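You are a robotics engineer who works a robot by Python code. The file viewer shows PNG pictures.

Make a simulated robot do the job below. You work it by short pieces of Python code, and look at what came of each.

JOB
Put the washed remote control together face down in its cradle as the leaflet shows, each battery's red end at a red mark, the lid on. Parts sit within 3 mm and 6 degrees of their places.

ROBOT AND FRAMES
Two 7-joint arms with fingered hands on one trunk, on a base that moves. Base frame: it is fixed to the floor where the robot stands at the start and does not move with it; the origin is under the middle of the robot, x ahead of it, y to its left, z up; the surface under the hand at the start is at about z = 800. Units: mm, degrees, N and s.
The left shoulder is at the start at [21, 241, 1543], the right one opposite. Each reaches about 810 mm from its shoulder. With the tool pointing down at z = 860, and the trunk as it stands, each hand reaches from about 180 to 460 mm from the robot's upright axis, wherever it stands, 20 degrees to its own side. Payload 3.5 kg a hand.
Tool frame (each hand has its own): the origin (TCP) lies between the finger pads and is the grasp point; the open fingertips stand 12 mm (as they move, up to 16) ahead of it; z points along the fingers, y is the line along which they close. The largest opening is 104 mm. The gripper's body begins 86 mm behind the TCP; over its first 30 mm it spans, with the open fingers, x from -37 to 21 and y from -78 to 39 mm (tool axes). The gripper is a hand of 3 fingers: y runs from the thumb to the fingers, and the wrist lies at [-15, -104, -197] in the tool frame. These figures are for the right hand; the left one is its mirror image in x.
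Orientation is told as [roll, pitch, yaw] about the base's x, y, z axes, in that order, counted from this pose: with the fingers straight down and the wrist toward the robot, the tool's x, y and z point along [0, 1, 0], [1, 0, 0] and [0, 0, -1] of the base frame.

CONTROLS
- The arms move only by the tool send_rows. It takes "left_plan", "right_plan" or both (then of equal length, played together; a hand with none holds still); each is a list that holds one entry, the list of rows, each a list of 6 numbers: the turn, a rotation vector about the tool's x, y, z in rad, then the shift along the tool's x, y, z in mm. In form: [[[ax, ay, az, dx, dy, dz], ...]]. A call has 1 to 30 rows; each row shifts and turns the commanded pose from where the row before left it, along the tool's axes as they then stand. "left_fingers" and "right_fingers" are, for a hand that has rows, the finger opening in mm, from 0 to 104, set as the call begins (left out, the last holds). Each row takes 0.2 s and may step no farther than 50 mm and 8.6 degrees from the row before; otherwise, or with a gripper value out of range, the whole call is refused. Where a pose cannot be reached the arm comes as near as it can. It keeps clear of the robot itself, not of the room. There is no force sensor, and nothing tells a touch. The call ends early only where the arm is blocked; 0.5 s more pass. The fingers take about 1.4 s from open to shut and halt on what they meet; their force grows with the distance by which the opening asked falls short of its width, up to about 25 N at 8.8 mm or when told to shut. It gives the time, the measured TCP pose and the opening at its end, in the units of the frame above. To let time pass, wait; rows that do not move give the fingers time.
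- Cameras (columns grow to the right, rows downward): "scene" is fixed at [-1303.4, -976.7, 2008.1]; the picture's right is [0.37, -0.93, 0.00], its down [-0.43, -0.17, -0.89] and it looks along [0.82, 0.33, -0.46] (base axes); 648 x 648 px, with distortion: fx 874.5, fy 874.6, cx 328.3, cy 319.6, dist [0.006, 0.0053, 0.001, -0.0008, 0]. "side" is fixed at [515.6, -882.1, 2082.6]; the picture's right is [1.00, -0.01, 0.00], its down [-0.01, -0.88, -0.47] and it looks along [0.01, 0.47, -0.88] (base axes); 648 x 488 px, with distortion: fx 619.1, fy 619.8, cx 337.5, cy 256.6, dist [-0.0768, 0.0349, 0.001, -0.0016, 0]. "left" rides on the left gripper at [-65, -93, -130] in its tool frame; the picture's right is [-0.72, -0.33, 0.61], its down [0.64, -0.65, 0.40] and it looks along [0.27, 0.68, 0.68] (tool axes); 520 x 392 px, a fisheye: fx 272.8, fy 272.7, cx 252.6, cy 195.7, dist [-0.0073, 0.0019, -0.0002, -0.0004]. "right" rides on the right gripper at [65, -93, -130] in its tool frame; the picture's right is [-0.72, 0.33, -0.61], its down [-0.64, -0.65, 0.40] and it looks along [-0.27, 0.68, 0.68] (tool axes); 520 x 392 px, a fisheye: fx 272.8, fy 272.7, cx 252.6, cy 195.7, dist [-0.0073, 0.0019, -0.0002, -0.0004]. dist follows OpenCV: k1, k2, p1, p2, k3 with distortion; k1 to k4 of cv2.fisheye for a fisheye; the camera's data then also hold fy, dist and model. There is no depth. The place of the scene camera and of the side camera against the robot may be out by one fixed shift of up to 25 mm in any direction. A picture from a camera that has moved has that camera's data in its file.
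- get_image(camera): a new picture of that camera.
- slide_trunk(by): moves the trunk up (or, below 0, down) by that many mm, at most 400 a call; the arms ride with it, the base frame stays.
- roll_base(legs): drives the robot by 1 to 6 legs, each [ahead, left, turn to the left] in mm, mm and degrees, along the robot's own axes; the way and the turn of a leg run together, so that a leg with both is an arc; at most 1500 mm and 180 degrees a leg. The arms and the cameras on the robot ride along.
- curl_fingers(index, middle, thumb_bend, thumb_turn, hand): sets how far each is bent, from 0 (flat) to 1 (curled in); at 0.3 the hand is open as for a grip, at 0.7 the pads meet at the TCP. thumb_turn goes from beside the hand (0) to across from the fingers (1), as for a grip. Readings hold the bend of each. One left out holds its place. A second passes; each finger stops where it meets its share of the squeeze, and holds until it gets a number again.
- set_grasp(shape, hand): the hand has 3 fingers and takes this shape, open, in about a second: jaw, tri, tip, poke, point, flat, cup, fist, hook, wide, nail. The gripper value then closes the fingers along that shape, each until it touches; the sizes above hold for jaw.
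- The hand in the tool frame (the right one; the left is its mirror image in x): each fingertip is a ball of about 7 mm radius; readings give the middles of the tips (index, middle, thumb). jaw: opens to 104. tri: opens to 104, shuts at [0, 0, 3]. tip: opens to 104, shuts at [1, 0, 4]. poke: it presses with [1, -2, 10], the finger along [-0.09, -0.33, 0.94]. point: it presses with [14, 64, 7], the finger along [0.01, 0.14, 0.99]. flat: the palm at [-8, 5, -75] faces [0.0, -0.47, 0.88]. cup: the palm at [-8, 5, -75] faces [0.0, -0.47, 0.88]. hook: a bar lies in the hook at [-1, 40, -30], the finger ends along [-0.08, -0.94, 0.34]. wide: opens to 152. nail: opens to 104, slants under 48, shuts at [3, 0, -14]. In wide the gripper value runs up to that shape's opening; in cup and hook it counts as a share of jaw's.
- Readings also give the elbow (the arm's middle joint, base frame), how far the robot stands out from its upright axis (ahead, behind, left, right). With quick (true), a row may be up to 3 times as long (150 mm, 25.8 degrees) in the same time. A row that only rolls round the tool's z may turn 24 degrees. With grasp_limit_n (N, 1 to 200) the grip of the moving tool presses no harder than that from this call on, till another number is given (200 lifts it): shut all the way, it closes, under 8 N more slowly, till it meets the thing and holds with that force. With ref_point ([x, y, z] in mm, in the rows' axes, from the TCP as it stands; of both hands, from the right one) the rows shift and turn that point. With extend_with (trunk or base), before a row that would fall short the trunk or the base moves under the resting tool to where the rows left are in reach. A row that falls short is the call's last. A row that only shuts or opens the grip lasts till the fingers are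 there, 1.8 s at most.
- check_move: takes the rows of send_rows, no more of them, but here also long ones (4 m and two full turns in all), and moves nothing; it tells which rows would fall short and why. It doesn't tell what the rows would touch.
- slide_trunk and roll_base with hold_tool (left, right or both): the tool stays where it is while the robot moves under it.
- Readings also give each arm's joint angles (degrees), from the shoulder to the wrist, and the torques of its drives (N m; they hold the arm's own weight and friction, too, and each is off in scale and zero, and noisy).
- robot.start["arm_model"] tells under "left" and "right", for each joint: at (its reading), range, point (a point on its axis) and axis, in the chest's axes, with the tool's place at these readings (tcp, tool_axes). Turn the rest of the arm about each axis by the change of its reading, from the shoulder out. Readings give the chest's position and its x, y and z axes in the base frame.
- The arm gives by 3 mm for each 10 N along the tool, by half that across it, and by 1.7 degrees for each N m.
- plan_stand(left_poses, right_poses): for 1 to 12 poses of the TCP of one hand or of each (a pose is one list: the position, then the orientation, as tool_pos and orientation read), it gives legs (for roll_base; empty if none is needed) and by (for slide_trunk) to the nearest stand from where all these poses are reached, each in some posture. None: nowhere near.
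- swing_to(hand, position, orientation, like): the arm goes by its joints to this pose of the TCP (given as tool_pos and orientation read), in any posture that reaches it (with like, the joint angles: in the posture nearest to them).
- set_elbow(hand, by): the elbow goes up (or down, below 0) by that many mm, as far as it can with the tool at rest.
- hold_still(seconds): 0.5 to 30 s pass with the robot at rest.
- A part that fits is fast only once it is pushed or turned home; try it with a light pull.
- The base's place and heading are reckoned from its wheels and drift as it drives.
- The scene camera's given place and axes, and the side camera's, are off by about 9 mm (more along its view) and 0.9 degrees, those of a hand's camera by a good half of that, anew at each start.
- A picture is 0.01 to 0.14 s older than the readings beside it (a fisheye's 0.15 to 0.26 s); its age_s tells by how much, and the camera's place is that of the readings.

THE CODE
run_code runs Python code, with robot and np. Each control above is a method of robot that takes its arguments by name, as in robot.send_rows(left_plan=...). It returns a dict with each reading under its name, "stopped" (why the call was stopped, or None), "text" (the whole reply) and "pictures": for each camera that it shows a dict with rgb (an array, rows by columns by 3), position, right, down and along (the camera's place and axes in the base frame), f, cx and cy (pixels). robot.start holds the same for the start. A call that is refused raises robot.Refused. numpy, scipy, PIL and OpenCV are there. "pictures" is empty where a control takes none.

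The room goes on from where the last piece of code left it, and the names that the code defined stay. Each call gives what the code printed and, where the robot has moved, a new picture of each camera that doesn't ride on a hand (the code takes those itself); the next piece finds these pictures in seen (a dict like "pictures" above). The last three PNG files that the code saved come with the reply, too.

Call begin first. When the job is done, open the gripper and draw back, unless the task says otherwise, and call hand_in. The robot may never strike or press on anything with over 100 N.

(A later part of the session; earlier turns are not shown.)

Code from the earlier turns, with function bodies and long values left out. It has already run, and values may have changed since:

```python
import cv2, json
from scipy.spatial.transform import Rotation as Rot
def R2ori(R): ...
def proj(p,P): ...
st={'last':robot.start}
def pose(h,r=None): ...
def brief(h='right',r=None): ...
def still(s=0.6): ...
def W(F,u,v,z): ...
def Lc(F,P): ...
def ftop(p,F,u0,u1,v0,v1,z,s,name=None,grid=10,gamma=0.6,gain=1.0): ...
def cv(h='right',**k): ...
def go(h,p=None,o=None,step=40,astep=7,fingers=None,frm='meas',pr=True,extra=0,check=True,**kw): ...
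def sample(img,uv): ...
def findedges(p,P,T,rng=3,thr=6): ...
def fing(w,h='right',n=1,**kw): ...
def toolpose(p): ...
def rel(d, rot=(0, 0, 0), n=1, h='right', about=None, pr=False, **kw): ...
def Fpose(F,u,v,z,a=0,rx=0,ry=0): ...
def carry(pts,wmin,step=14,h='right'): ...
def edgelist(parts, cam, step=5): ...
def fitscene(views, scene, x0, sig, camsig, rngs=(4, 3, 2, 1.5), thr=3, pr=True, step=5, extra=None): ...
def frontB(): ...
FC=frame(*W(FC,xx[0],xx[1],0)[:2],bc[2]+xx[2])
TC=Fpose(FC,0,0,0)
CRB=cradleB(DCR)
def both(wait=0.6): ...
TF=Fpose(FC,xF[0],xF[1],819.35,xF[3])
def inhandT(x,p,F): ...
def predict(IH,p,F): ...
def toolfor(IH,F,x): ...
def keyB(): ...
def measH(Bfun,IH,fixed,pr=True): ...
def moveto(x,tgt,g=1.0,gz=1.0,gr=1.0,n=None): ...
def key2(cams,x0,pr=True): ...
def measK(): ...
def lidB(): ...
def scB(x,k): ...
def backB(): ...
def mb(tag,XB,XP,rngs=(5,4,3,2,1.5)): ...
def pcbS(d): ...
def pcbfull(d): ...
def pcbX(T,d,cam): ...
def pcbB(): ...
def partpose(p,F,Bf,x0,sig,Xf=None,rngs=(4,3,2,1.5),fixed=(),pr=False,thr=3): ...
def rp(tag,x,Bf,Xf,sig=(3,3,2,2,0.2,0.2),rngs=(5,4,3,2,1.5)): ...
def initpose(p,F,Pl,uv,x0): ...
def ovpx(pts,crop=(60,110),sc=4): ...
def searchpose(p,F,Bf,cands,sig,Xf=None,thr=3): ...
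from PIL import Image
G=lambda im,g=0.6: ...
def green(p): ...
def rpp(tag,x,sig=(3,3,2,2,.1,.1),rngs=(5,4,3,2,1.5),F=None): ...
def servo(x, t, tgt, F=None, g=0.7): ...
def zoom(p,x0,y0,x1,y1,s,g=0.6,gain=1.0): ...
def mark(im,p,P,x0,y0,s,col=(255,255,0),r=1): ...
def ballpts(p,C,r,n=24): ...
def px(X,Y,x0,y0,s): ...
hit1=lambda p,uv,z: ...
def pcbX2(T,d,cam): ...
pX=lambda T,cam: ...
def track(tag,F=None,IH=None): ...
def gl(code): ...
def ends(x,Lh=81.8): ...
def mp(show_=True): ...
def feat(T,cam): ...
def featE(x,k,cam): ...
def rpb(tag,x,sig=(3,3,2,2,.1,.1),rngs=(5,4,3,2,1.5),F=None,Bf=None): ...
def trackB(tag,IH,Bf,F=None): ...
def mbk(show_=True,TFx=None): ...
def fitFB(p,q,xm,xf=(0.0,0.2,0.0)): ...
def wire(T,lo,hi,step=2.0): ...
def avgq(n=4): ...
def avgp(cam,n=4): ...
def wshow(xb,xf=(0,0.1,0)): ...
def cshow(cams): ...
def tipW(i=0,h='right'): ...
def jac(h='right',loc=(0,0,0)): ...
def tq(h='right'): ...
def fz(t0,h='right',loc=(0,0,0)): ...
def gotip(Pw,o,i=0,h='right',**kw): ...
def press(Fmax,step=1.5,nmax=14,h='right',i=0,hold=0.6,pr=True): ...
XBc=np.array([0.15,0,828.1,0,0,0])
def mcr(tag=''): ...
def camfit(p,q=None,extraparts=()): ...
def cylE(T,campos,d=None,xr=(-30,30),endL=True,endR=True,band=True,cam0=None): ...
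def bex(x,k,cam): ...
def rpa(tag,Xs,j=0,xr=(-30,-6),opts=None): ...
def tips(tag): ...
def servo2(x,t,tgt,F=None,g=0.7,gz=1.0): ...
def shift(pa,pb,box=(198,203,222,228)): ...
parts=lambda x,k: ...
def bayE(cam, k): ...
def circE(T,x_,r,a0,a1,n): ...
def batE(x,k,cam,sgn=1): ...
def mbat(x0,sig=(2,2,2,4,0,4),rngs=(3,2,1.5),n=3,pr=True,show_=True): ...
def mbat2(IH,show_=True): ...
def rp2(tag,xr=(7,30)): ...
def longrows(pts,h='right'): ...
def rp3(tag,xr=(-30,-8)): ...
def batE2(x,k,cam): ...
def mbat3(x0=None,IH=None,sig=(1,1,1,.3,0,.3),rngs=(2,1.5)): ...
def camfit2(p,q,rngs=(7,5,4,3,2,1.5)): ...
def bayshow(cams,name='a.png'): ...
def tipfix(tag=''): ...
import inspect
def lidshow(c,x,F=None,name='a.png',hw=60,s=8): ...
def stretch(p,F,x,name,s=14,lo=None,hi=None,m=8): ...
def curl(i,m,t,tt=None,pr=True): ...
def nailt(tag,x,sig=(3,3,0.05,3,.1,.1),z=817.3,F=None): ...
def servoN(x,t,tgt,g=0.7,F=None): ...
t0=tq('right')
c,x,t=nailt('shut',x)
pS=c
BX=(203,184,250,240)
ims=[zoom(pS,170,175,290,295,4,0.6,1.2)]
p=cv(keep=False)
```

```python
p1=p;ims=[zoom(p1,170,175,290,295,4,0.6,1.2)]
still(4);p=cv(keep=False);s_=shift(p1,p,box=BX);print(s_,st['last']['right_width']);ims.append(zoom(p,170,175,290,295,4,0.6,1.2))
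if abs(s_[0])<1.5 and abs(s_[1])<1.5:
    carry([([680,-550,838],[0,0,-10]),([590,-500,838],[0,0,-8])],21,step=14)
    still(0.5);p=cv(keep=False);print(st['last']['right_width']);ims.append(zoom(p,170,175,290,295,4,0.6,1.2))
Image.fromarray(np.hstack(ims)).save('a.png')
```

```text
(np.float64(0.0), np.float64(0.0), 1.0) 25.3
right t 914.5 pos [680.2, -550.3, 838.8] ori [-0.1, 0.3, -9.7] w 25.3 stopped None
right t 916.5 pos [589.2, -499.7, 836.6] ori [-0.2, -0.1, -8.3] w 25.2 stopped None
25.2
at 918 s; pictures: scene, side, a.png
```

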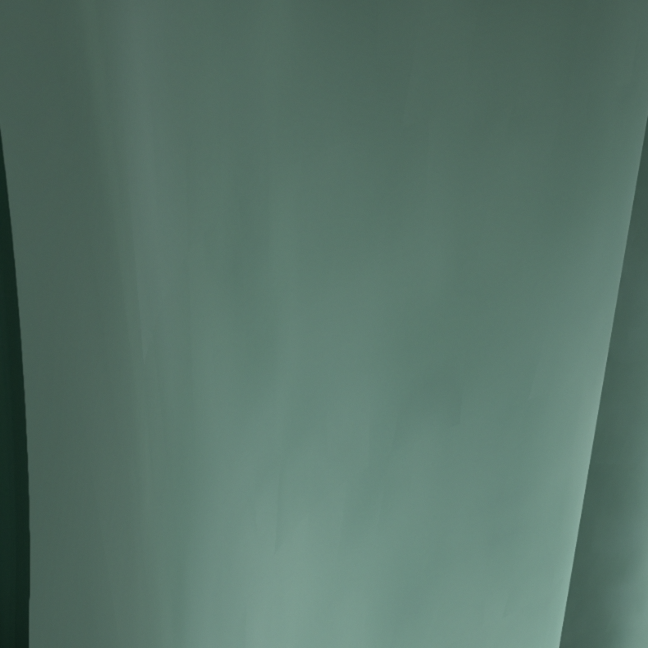

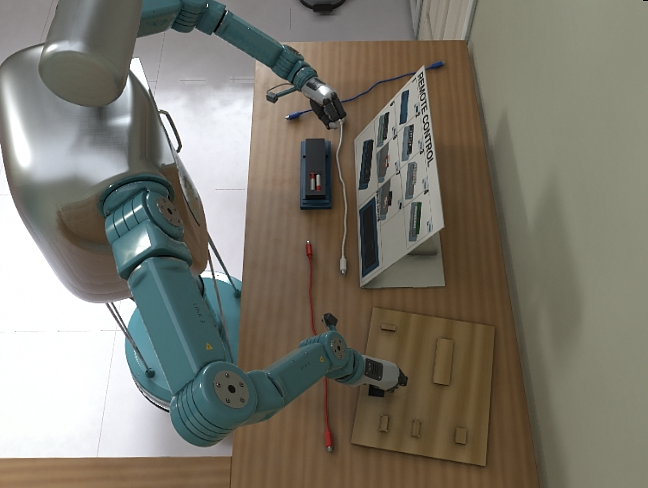

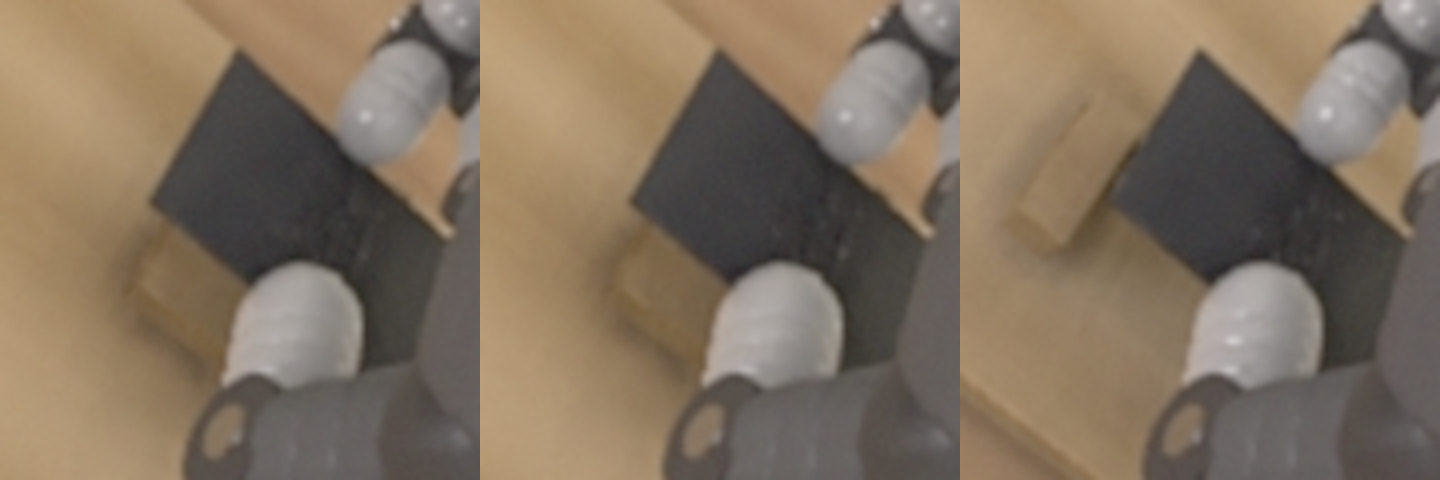

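```python
carry([([520,-410,840],[0,0,-4]),([495,-250,845],[0,0,-2]),([470,-90,856],[0,0,1])],21,step=14)
still(0.6);print(st['last']['right_joint angles'])
p,q=both()
Image.fromarray(np.hstack([zoom(p,150,150,310,310,4,0.6,1.2),np.array(Image.fromarray(q['rgb']).resize((849,640)))])).save('a.png')
```

```text
right t 919.8 pos [519.2, -410.1, 839.4] ori [-0.1, -0.1, -4.1] w 25.2 stopped None
right t 922.7 pos [494.1, -249.2, 844.9] ori [0.4, 0.0, -1.7] w 25.2 stopped None
right t 925.5 pos [471.5, -89.1, 857.5] ori [-0.3, -0.1, 0.8] w 25.2 stopped None
[46.6, 23.2, -78.5, 116.3, 8.0, -106.9, 96.5]
at 927 s; pictures: scene, side, a.png
```

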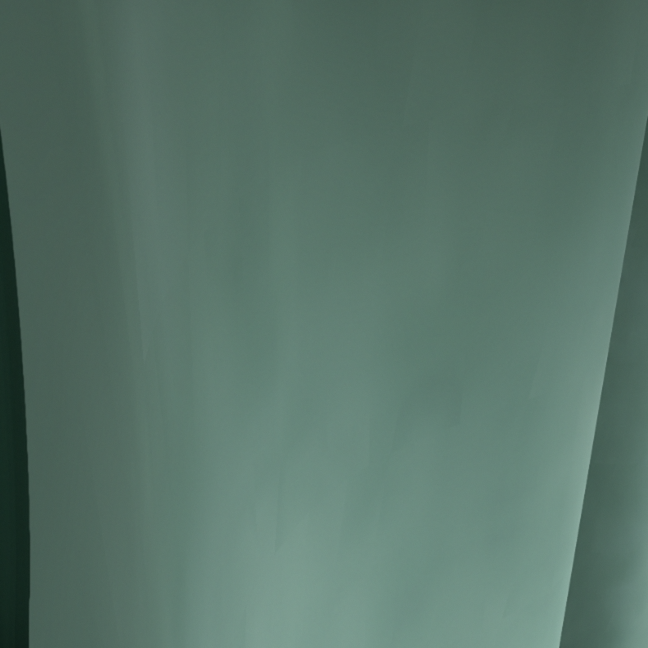

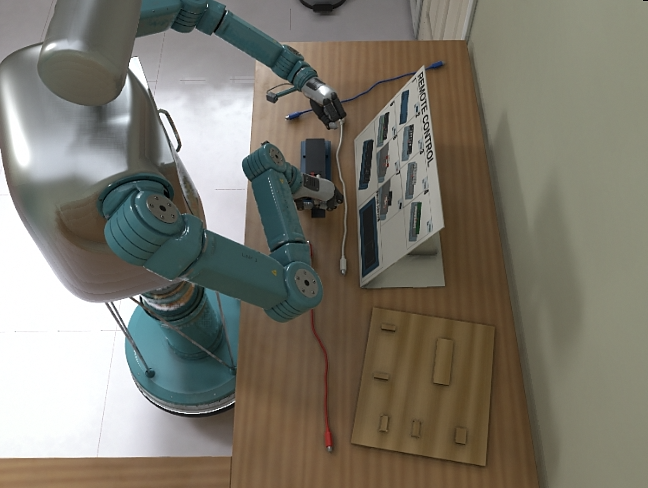

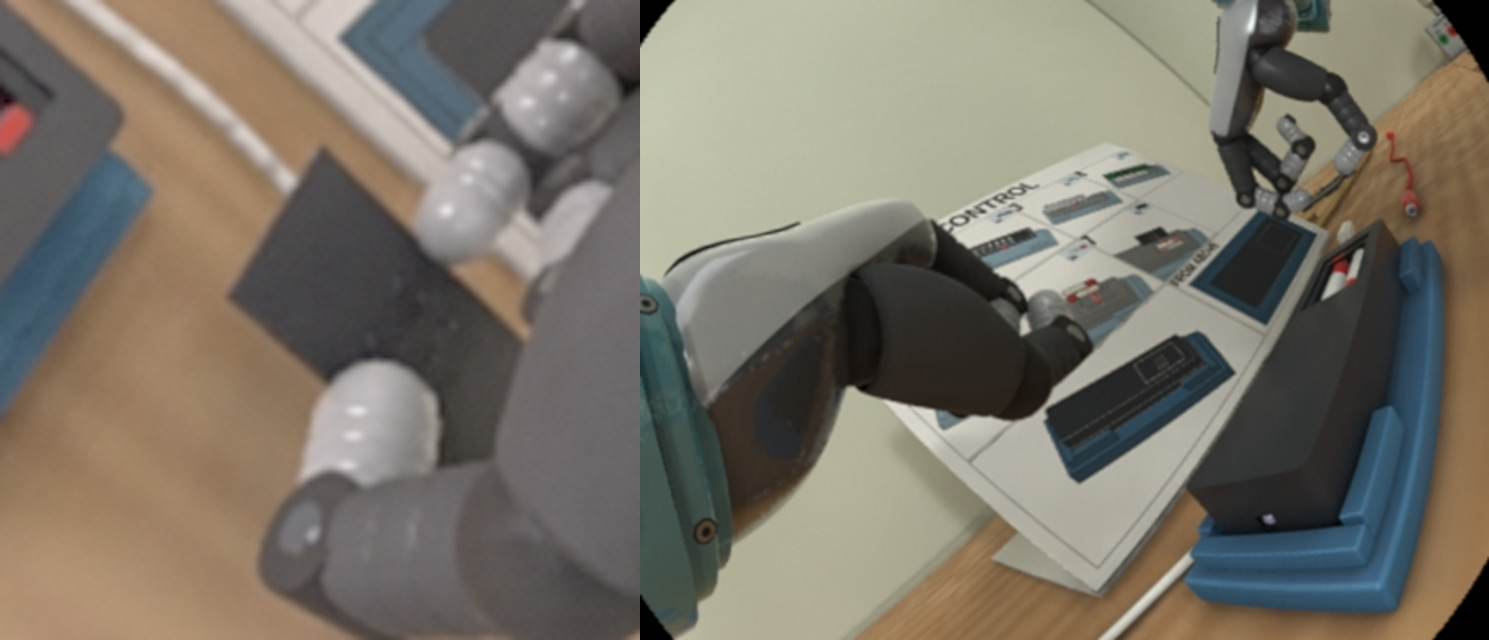

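```python
go('right',[465,-65,850],[0,0,0.6],step=10);still(0.6)
p,q=both()
Rl=np.array([[-1,0,0],[0,1,0],[0,0,-1.]])@Rot.from_euler('z',-0.6,degrees=True).as_matrix()
IHL=(np.array([1.5,-0.5,-9.3]),Rl)
DX0=[np.zeros(3)]
def lidB2(): return [((-26.9,-15.8,-1.3),(26.9,15.8,0),0.05,1)]
def caseparts(): return [(TC,CRB),(Fpose(FC,*XBc),backB()),(TF,[(frontB()[0][0],frontB()[0][1],0.3,0)])]
def nailboxes(p):
    P,Rt=toolpose(p);tp=np.array(st['last']['right_fingertips']);i,th=tp[0],tp[2]
    B=[((i[0]-8.5,i[1]-8,i[2]-25),(i[0]+8.5,i[1]+30,i[2]+6.5),0,0),((th[0]-10,th[1]-40,th[2]-20),(th[0]+10,th[1]+9,th[2]+7),0,0),((-30,-60,-130),(22,10,-45),0,0)]
    return ((P,Rt),B)
cams=camfit2(p,q);print(cams[0]['position']-p['position'],cams[1]['position']-q['position'])
x0=predict(IHL,cams[0],FC);print(x0)
def lidwire(cams,x,name='a.png',hw=(60,40),ctr=None):
    ims=[];T=Fpose(FC,*x)
    cs=np.array([[-26.9,-15.8,0],[26.9,-15.8,0],[26.9,15.8,0],[-26.9,15.8,0]])
    pts=np.vstack([np.linspace(cs[i],cs[(i+1)%4],8,endpoint=False) for i in range(4)])@T[1].T+T[0]
    rc=np.array([[18,-16.2,843.9],[72.5,-16.2,843.9],[72.5,16,843.9],[18,16,843.9]])
    rp=np.array([W(FC,*a) for i in range(4) for a in np.linspace(rc[i],rc[(i+1)%4],8,endpoint=False)])
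    for c_,h_ in zip(cams,hw):
        uv=proj(c_,(T[0] if ctr is None else ctr)[None])[0].astype(int);box=(uv[0]-h_,uv[1]-h_,uv[0]+h_,uv[1]+h_);s=720//(2*h_)
        im=zoom(c_,*box,s,0.55,1.25);mark(im,c_,pts,box[0],box[1],s,(0,255,0));mark(im,c_,rp,box[0],box[1],s,(255,0,255));ims.append(im)
    Image.fromarray(np.hstack(ims)).save(name)
lidwire(cams,x0)
```

```text
right t 927.8 pos [463.3, -65.4, 849.7] ori [0.2, 0.1, 0.7] w 25.2 stopped None
[-0.85  0.22 -0.21] [ 0.06 -0.05 -0.02]
[111.08   1.27 859.16   0.1   -0.06   0.27]
at 929 s; pictures: scene, side, a.png
```

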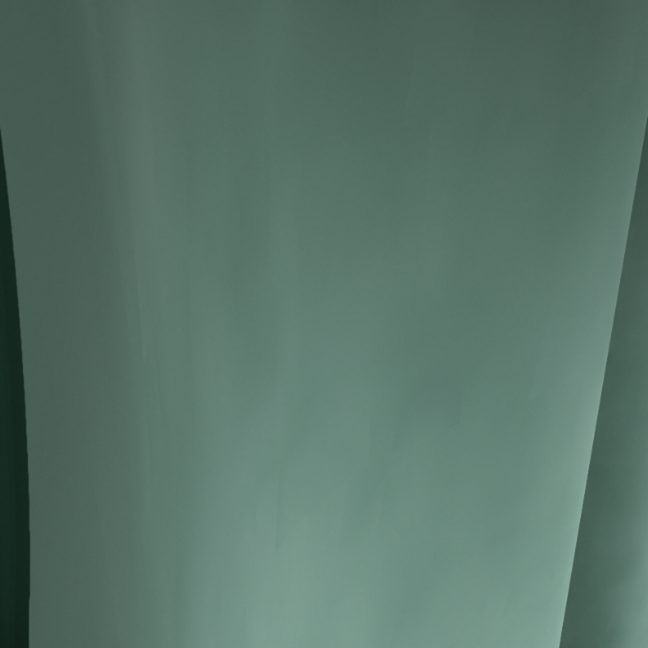

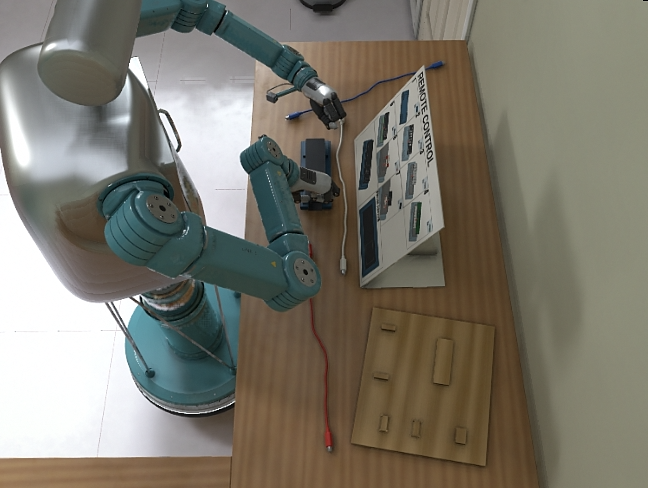

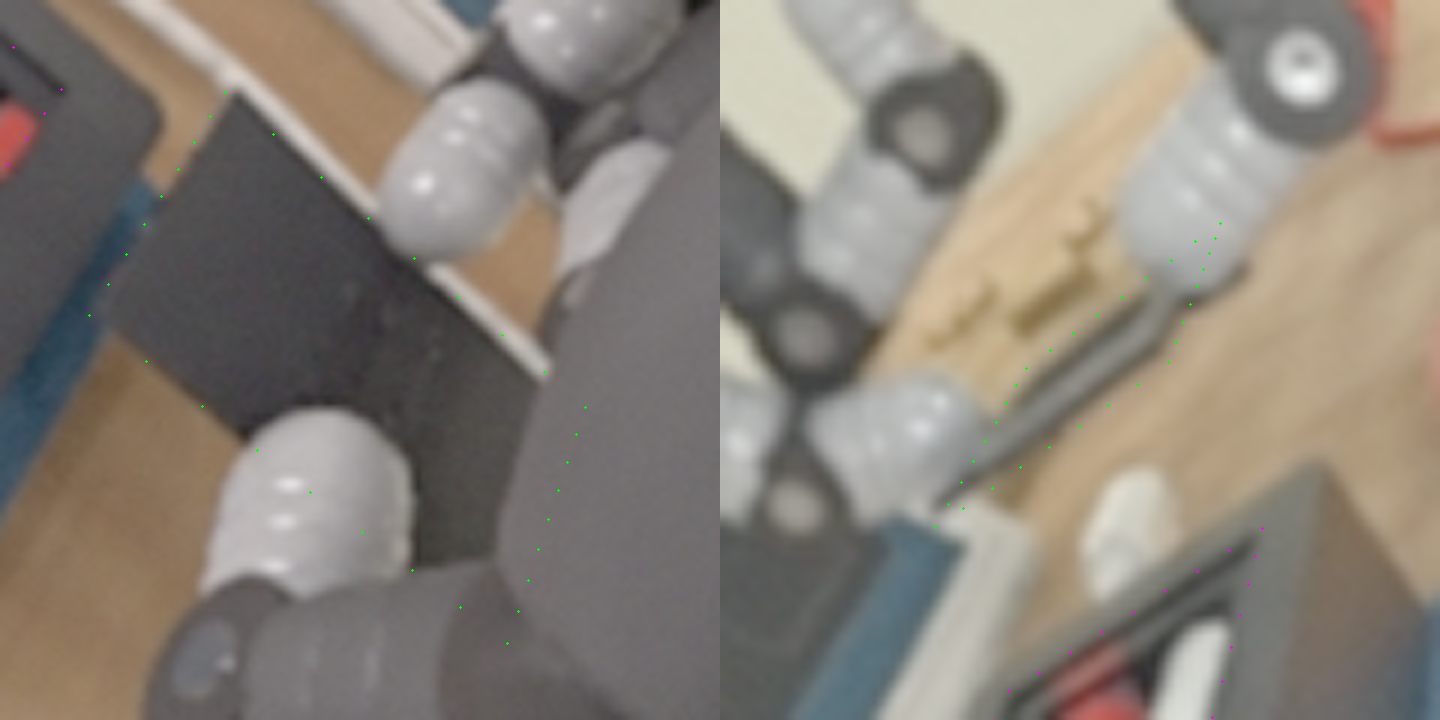

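```python
def fitlid(cams,x0,sig=(2,2,2,2,3,5),rngs=(3,2,1.5),thr=3,pr=True,step=3):
    fb=nailboxes(cams[0])
    x,cc=fitscene(cams,lambda x,k:[(Fpose(FC,*x),lidB2()),fb],np.array(x0,float),sig,[(0,0),(0,0)],rngs=rngs,pr=pr,thr=thr,step=step)
    return x,cc
pa=avgp(cams[0],4);qa=dict(cams[1]);qa['rgb']=avgq(4)['rgb']
for ry in (-7,0,7):
    xi=x0.copy();xi[5]=ry
    x,cc=fitlid([pa,qa],xi);print([int(c_['ok'].sum()) for c_ in cc])
    if ry==7:xb=x;cb=cc
lidwire([pa,qa],xb)
print(Lc(FC,cams[1]['position']))
```

```text
fit [111.69   2.38 860.49  -2.08   0.5   -9.61] sd [0.1  0.29 0.16 0.5  0.74 0.38] n 25 med 0.1
[13, 12]
fit [111.1    0.43 859.72  -2.02  -0.44   2.95] sd [0.09 0.24 0.12 0.49 0.43 0.27] n 40 med 0.12
[15, 25]
fit [111.08   0.44 859.73  -1.99  -0.23   3.06] sd [0.09 0.24 0.11 0.49 0.38 0.25] n 40 med 0.13
[15, 25]
[-151.5   -85.22  901.31]
at 929 s; pictures: a.png
```

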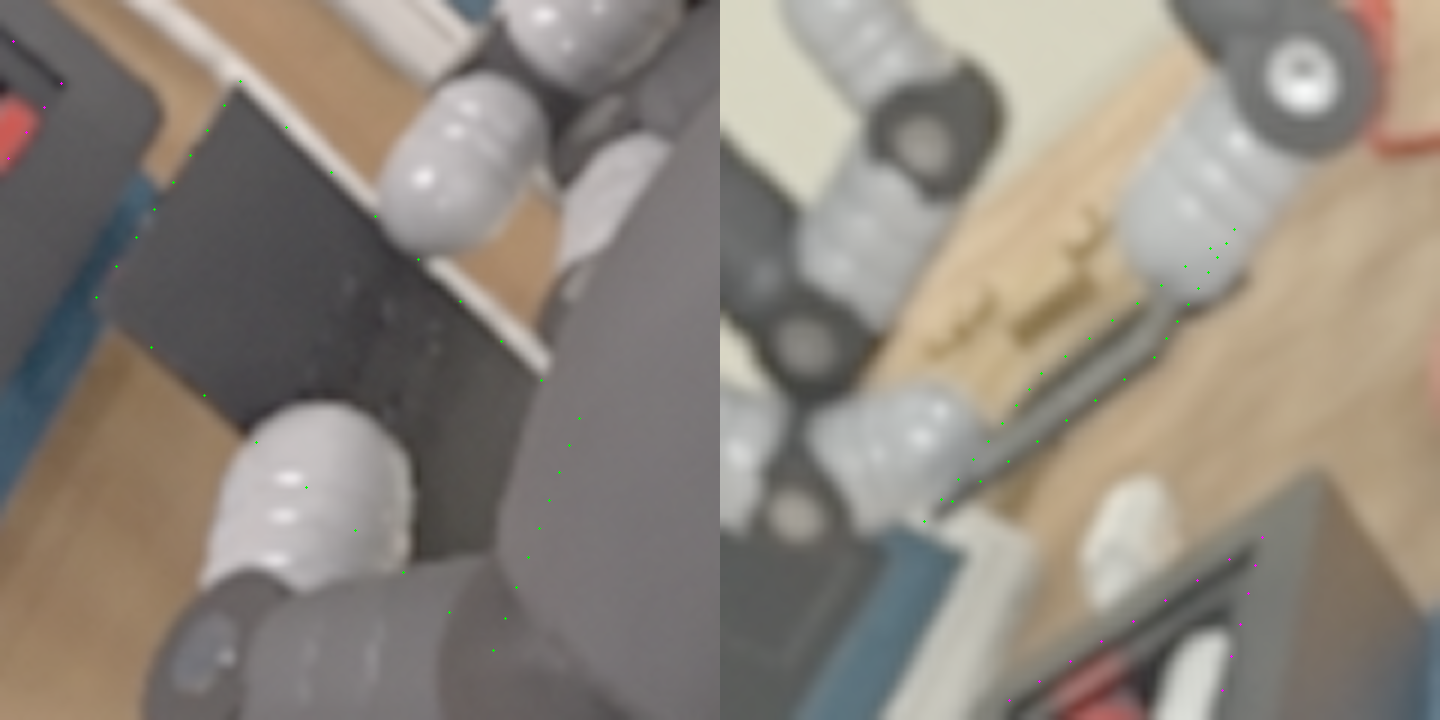

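```python
xb[2]+=0.3
IHL=inhandT(xb,pa,FC);print(IHL[0]);pRef=pa
off=toolpose(cams[0])[0]-pose('right')[0];print(off)
P1,R1=toolfor(IHL,FC,[45.2,-0.1,858,0,0,0]);print(P1,R2ori(R1))
go('right',P1-off,R1,step=8,astep=1.5);still(0.6)
p,q=both();cams=camfit2(p,q);x0=predict(IHL,cams[0],FC);print(x0,st['last']['right_width'],st['last']['right_joint angles'])
lidwire(cams,x0,hw=(60,45))
```

```text
[  1.52  -1.32 -10.18]
[0.81 0.77 0.55]
[463.36   0.46 847.91] [-2.8  -0.03  2.76]
right t 931.2 pos [463.9, -0.4, 847.8] ori [-2.3, -0.3, 2.7] w 25.2 stopped None
[-21.53 -97.96 985.13  -0.01   0.26   0.45] 25.1 [51.0, 6.0, -81.0, 96.7, 8.9, -105.3, 95.0]
at 932 s; pictures: scene, side, a.png
```

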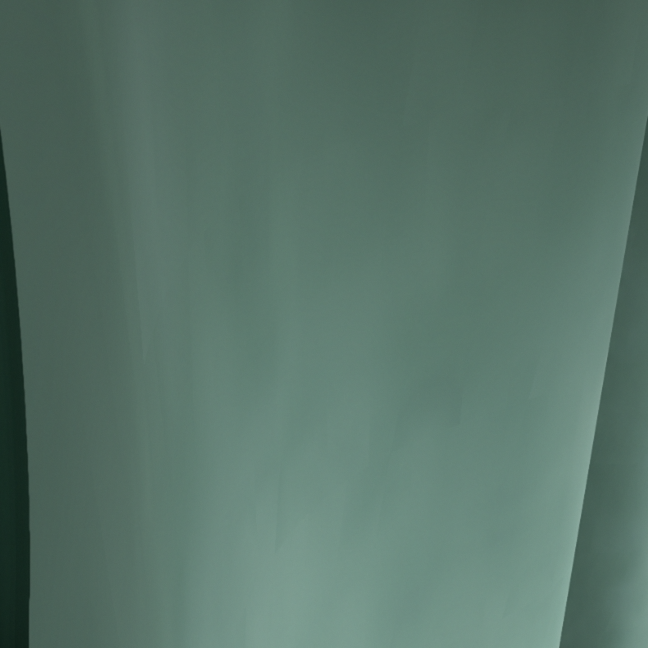

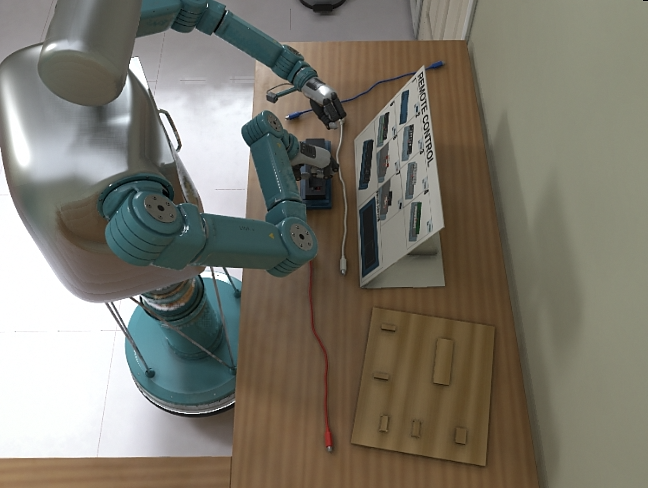

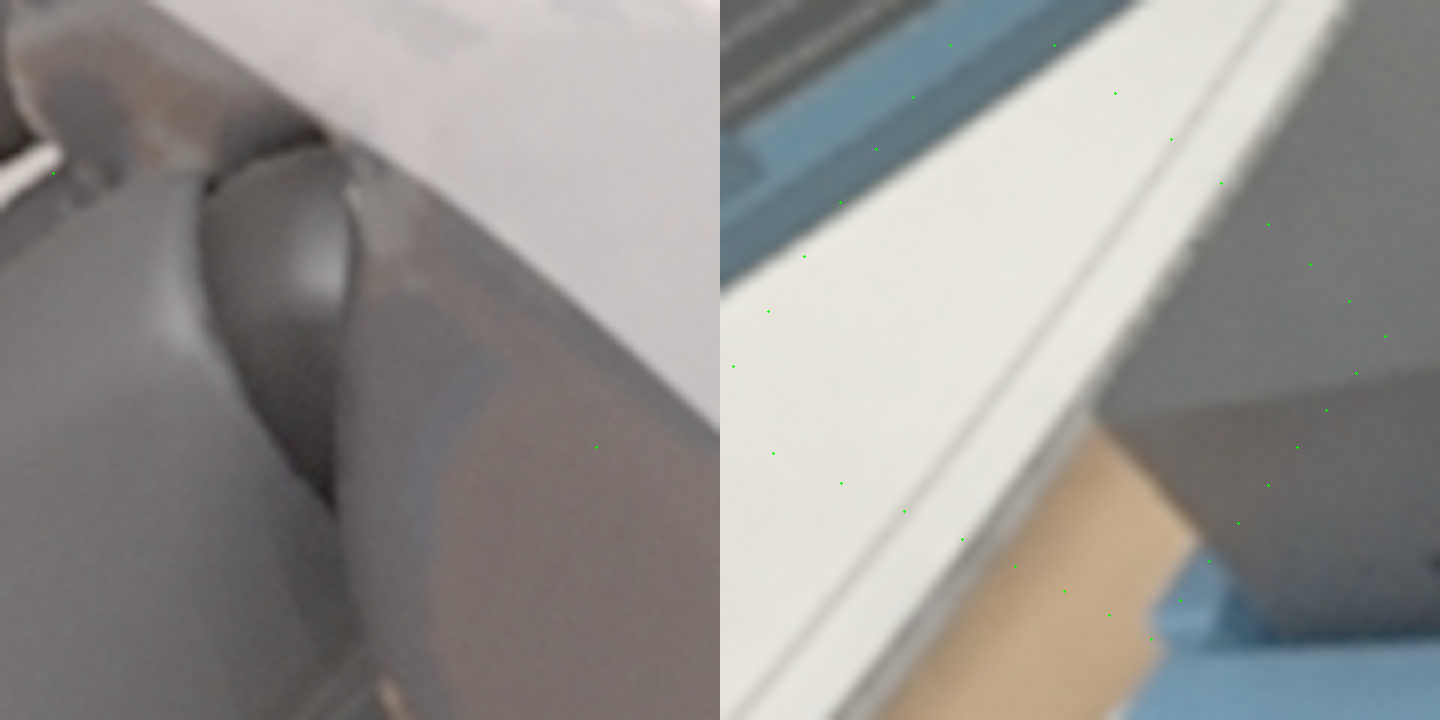

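```python
roff=off.copy()
r=robot.get_image(camera='right');pr_=r['pictures']['right']
Pq,Rq=pose('right',r) if 'right_tool_pos' in r else pose('right');print(Rq.T@(np.array(pr_['position'])-Pq))
off=np.array([65.,-93.,-130.])
print('check vs earlier',toolpose(pa)[0],inhandT(xb,pa,FC)[0],IHL[0])
p,q=both();cams=camfit2(p,q);x0=predict(IHL,cams[0],FC);print(x0,st['last']['right_width'])
lidwire(cams,x0,hw=(60,45))
```

```text
[  66.56  -93.66 -130.07]
check vs earlier [463.27 -63.79 849.68] [  0.37  -0.71 -10.35] [  1.52  -1.32 -10.18]
[ 43.56  -0.34 857.87  -0.01   0.26   0.45] 25.1
at 933 s; pictures: scene, side, a.png
```

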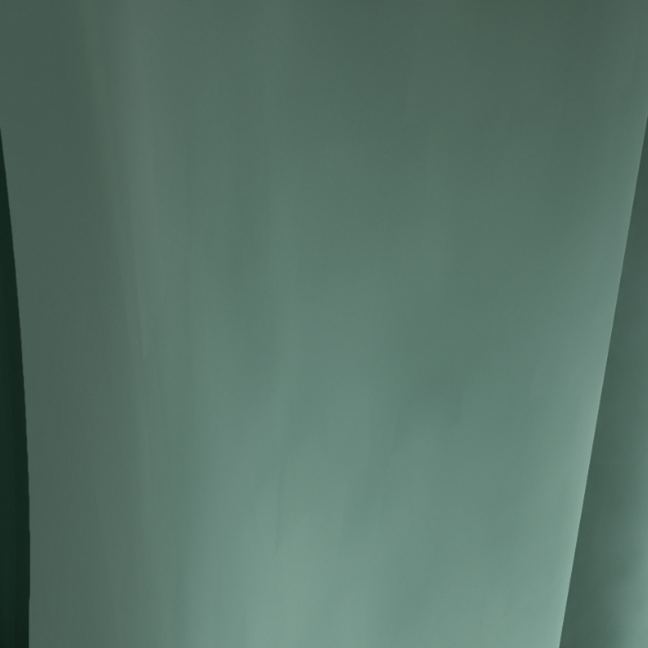

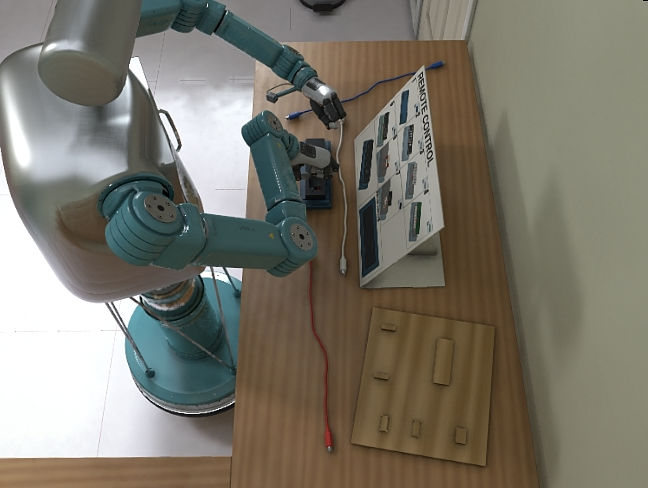

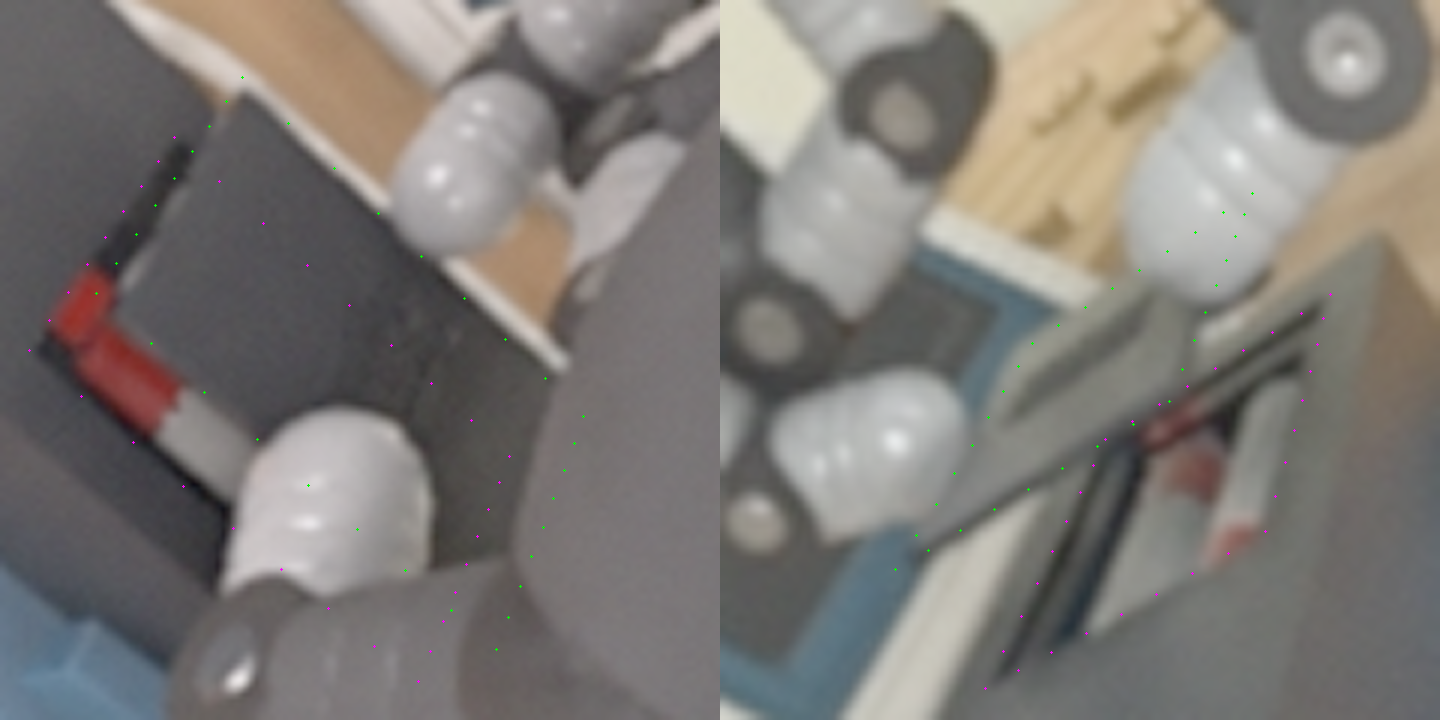

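```python
off=np.array([66.15,-93.61,-129.83]);print(inhandT(xb,pa,FC)[0],IHL[0])
x0=predict(IHL,cams[0],FC);print(x0)
pa2=avgp(cams[0],4);qa2=dict(cams[1]);qa2['rgb']=avgq(4)['rgb']
x,cc=fitlid([pa2,qa2],x0,sig=(1,1,1,1.5,2,2),rngs=(2.5,2,1.5),thr=2.5);print([int(c_['ok'].sum()) for c_ in cc])
def lidwire(cams,x,name='a.png',hw=(60,45),ctr=None,g=0.55,gain=1.25):
    ims=[];T=Fpose(FC,*x)
    cs=np.array([[-26.9,-15.8,0],[26.9,-15.8,0],[26.9,15.8,0],[-26.9,15.8,0]])
    loc=np.vstack([np.linspace(cs[i],cs[(i+1)%4],8,endpoint=False) for i in range(4)])
    pts=loc@T[1].T+T[0];ptb=(loc[[0,1,2,3,4,24,26,28,30]]-[0,0,1.3])@T[1].T+T[0]
    rc=np.array([[18,-16.2,843.9],[72.5,-16.2,843.9],[72.5,16,843.9],[18,16,843.9]])
    rp=np.array([W(FC,*a) for i in range(4) for a in np.linspace(rc[i],rc[(i+1)%4],8,endpoint=False)])
    for c_,h_ in zip(cams,hw):
        uv=proj(c_,(T[0] if ctr is None else ctr)[None])[0].astype(int);box=(uv[0]-h_,uv[1]-h_,uv[0]+h_,uv[1]+h_);s=720//(2*h_)
        im=zoom(c_,*box,s,g,gain);mark(im,c_,pts,box[0],box[1],s,(0,255,0));mark(im,c_,ptb,box[0],box[1],s,(0,255,255));mark(im,c_,rp,box[0],box[1],s,(255,0,255));ims.append(im)
    Image.fromarray(np.hstack(ims)).save(name)
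lidwire([pa2,qa2],x)
```

```text
[  1.52  -1.32 -10.18] [  1.52  -1.32 -10.18]
[ 44.68   0.32 858.09  -0.01   0.26   0.45]
fit [ 44.62   0.05 858.44   2.28   0.1   -0.37] sd [0.11 0.24 0.17 0.48 0.52 0.28] n 34 med 0.16
[16, 18]
at 933 s; pictures: a.png
```

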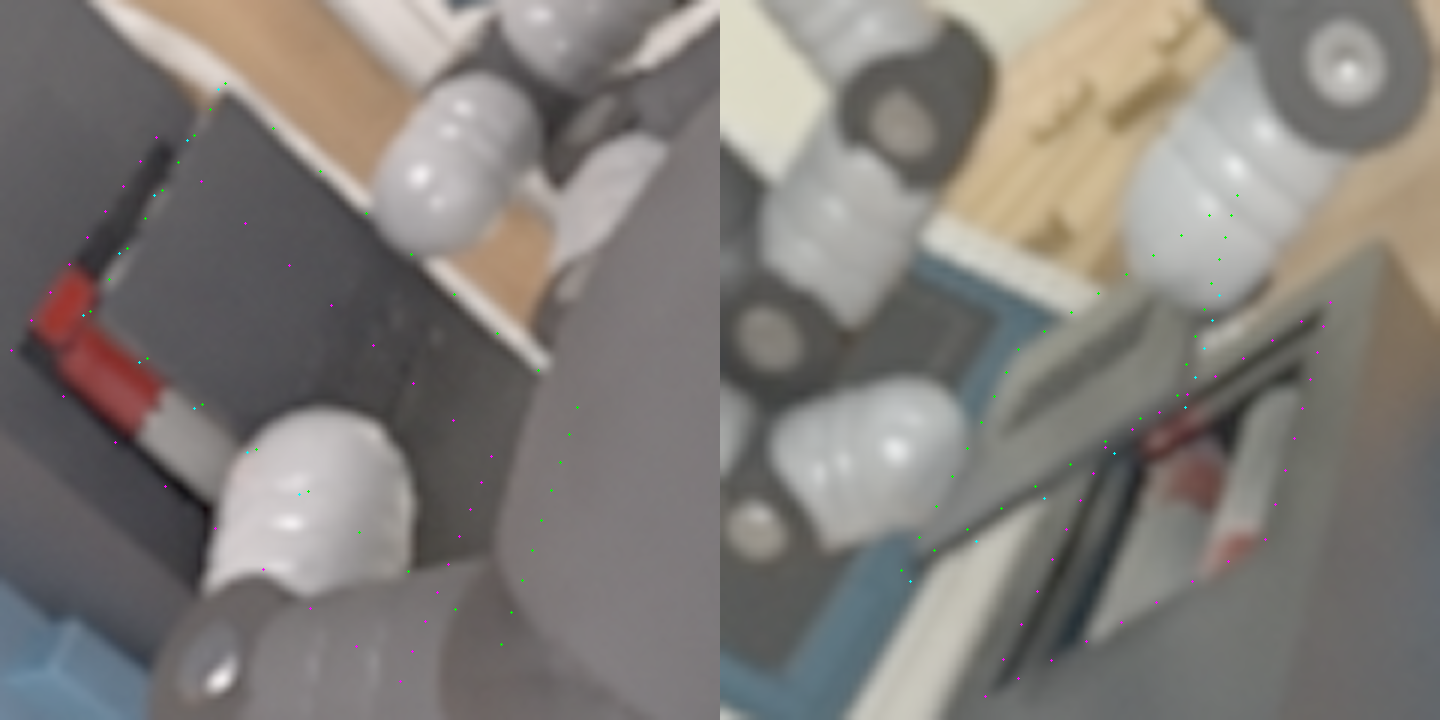

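```python
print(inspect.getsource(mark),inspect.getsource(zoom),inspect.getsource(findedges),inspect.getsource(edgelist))
def IHx(y): return (np.array(y[:3]),Rl0@Rot.from_euler('xyz',[y[4],y[5],y[3]],degrees=True).as_matrix())
Rl0=np.array([[-1,0,0],[0,1,0],[0,0,-1.]])
def joint(views,tools,y0,sig=(2,2,2,3,3,4),Bf=None,rngs=(3,2,1.5,1.5),thr=3):
    Bf=Bf or (lambda y:lidB2())
    fbs=[nailboxes(t_) for t_ in tools];TP=[toolpose(t_) for t_ in tools]
    def sc(y,k):
        I=IHx(y);P,Rt=TP[k];return [((P+Rt@I[0],Rt@I[1]),Bf(y)),fbs[k]]
    return fitscene(views,sc,np.array(y0,float),sig,[(0,0)]*len(views),rngs=rngs,thr=thr,step=2.5)
y,cc=joint([p1,pa,qa,pa2,qa2],[p1,pa,pa,pa2,pa2],[1.5,-1.0,-10,-1,0,2]);print([int(c_['ok'].sum()) for c_ in cc])
y2,cc2=joint([p1,qa,qa2],[p1,pa,pa2],[1.5,-1.0,-10,-1,0,2]);print([int(c_['ok'].sum()) for c_ in cc2])
ims=[]
for c_ in cc2:
    uv=proj(c_,c_['pts']).mean(0).astype(int);h_=50 if len(ims)==0 else 37;box=(uv[0]-h_,uv[1]-h_,uv[0]+h_,uv[1]+h_);s=600//(2*h_)
    im=zoom(c_,*box,s,0.8,1.5);mark(im,c_,c_['pts'][c_['ok']],box[0],box[1],s,(0,255,0));mark(im,c_,c_['pts'][~c_['ok']],box[0],box[1],s,(255,0,0));ims.append(cv2.resize(im,(600,600)))
Image.fromarray(np.hstack(ims)).save('a.png')
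```

```text
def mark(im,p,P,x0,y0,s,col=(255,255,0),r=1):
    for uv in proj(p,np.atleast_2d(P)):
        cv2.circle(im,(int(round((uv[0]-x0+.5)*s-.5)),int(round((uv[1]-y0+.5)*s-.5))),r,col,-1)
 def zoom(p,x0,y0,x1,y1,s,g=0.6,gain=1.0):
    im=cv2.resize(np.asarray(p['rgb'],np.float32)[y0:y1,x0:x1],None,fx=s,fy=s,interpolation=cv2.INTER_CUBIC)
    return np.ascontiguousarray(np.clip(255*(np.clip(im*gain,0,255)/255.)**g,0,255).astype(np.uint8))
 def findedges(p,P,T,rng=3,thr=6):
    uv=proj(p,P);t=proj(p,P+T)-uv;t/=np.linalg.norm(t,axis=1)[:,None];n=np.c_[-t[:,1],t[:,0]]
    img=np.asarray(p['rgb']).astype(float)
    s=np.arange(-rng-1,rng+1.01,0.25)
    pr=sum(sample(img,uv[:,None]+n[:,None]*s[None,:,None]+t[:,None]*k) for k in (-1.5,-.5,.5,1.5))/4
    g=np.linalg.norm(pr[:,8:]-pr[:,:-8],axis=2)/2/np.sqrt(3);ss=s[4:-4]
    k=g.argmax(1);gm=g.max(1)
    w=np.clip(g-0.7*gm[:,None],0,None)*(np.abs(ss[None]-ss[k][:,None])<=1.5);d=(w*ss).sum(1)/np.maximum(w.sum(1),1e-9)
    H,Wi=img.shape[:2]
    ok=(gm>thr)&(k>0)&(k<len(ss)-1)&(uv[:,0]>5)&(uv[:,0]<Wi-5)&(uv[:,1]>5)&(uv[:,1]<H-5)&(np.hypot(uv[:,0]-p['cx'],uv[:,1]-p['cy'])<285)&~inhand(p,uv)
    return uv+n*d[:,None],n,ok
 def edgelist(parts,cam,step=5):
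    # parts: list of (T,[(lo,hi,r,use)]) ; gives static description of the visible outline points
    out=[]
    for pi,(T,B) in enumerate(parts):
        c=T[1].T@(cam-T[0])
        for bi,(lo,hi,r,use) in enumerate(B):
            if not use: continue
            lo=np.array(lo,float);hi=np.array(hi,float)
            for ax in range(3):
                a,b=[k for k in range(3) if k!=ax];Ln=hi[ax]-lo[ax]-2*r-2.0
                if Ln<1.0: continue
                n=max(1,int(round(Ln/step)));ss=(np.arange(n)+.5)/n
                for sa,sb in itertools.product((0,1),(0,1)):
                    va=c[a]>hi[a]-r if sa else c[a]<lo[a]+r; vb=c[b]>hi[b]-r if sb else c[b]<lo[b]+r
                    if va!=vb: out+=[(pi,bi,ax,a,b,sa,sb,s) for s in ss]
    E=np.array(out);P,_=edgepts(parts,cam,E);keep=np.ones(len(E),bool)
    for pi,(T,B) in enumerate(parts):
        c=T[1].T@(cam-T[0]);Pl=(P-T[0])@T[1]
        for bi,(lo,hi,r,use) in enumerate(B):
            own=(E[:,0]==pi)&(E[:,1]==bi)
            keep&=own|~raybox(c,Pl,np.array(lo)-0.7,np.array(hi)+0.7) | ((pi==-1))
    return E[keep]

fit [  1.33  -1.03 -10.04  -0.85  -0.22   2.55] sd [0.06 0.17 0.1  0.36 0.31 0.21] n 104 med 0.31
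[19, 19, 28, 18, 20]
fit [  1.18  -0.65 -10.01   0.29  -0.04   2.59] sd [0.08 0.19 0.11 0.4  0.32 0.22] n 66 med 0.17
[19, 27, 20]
at 933 s; pictures: a.png
```

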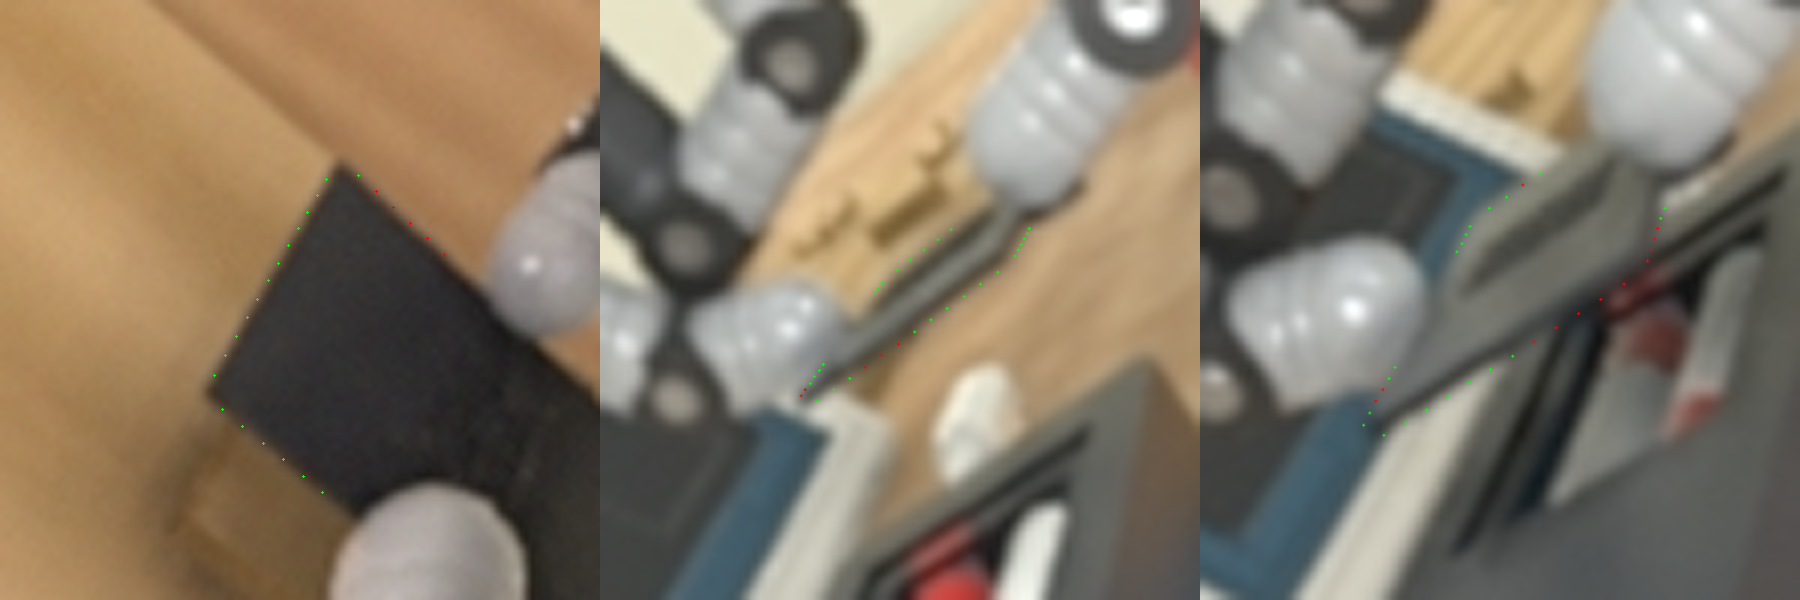

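```python
yy=0.65*y2+0.35*y;IHL=IHx(yy);print(yy)
x0=predict(IHL,pa2,FC);print(x0)
def prof(c,P0,P1_,dirv,rng=4,n=12,ch=None):
    ss=np.arange(-rng,rng+.01,0.25);o=[]
    for s_ in ss:
        P=np.linspace(P0,P1_,n)+s_*np.array(dirv);o.append(sample(np.asarray(c['rgb'],float),proj(c,P)).mean())
    return ss,np.array(o)
def edgepos(c,P0,P1_,dirv,rng=3,sign=-1,tag=''):
    ss,o=prof(c,P0,P1_,dirv,rng);g=np.gradient(o,ss)*sign;k=g.argmax();w=np.clip(g-0.5*g[k],0,None)*(abs(ss-ss[k])<1.5)
    print(tag,'offset',round((w*ss).sum()/w.sum(),2),'grad',round(g[k],1),np.round(o[::2]).astype(int))
edgepos(pa2,W(FC,18,1,843.9),W(FC,18,13,843.9),FC[1],tag='R left rim')
edgepos(pa2,W(FC,24,-16.2,843.9),W(FC,45,-16.2,843.9),FC[2],tag='R near rim')
edgepos(qa2,W(FC,72.5,-13,843.9),W(FC,72.5,-2,843.9),[0,0,-1],tag='L right rim (z)')
edgepos(qa2,W(FC,25,16,843.9),W(FC,50,16,843.9),-FC[2],tag='L far rim')
edgepos(qa,W(FC,25,16,843.9),W(FC,65,16,843.9),-FC[2],tag='L far rim')
edgepos(pa,W(FC,40,16,843.9),W(FC,68,16,843.9),-FC[2],tag='R far rim')
edgepos(pa,W(FC,30,-16.2,843.9),W(FC,68,-16.2,843.9),FC[2],tag='R near rim')
edgepos(pa,W(FC,72.5,-13,843.9),W(FC,72.5,-1,843.9),-FC[1],tag='R right rim')
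ftop(pa,FC,5,90,-28,28,843.9,12,'a.png')
```

```text
[  1.23  -0.78 -10.02  -0.11  -0.1    2.57]
[ 44.94   0.87 857.94   2.56   0.21   0.21]
R left rim offset 0.36 grad 9.4 [31 31 30 30 30 29 25 21 17 15 14 14 17]
R near rim offset -0.01 grad 6.4 [20 20 20 20 20 18 15 12 12 18 29 42 51]
L right rim (z) offset -0.22 grad 23.0 [81 73 65 59 53 45 33 24 22 27 33 35 32]
L far rim offset 0.35 grad 8.8 [41 40 40 39 37 34 30 25 21 18 16 15 17]
L far rim offset 0.29 grad 9.6 [53 53 52 51 49 46 41 37 33 29 28 28 29]
R far rim offset -0.87 grad 12.9 [43 43 43 39 34 28 23 23 26 30 33 33 33]
R near rim offset 0.15 grad 7.6 [ 42  42  42  42  42  41  38  34  32  35  50  77 105]
R right rim offset -0.03 grad 2.3 [30 30 31 31 32 32 31 30 30 30 30 30 31]
at 933 s; pictures: a.png
```

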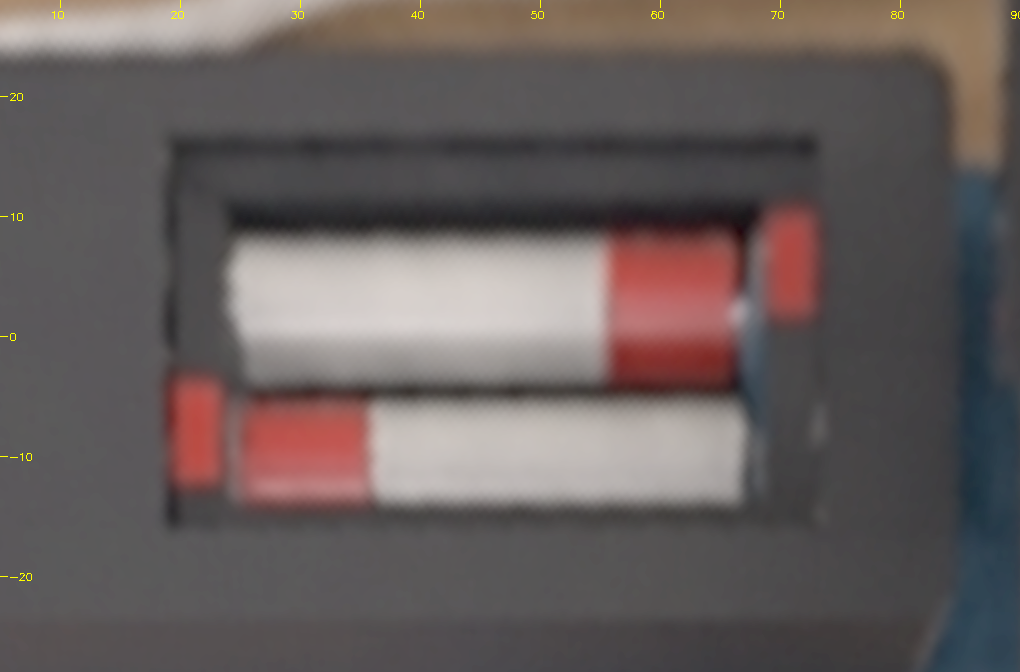

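```python
def lookL(tag,show_=True,refit=False):
    p,q=both();cams=camfit2(p,q);x=predict(IHL,cams[0],FC)
    T=Fpose(FC,*x);cs=Lc(FC,T[0]+np.array([[-26.9,-15.8,-1.3],[-26.9,15.8,-1.3],[26.9,-15.8,-1.3],[26.9,15.8,-1.3]])@T[1].T)
    print(tag,x,'w',st['last']['right_width'],'j',st['last']['right_joint angles'],'\n  corners',cs.round(1).tolist())
    if show_:lidwire(cams,x)
    return x,cams
moveto(x0,[45.4,0.1,855,0,0,-8],n=6);still(0.6)
x,cams=lookL('a')
```

```text
a [ 46.35   0.7  855.63   0.01  -0.26  -8.6 ] w 25.1 j [52.5, 0.2, -81.4, 88.3, 10.6, -111.2, 92.0] 
  corners [[19.9, -15.1, 850.4], [20.0, 16.5, 850.3], [73.1, -15.1, 858.4], [73.1, 16.5, 858.3]]
at 936 s; pictures: scene, side, a.png
```

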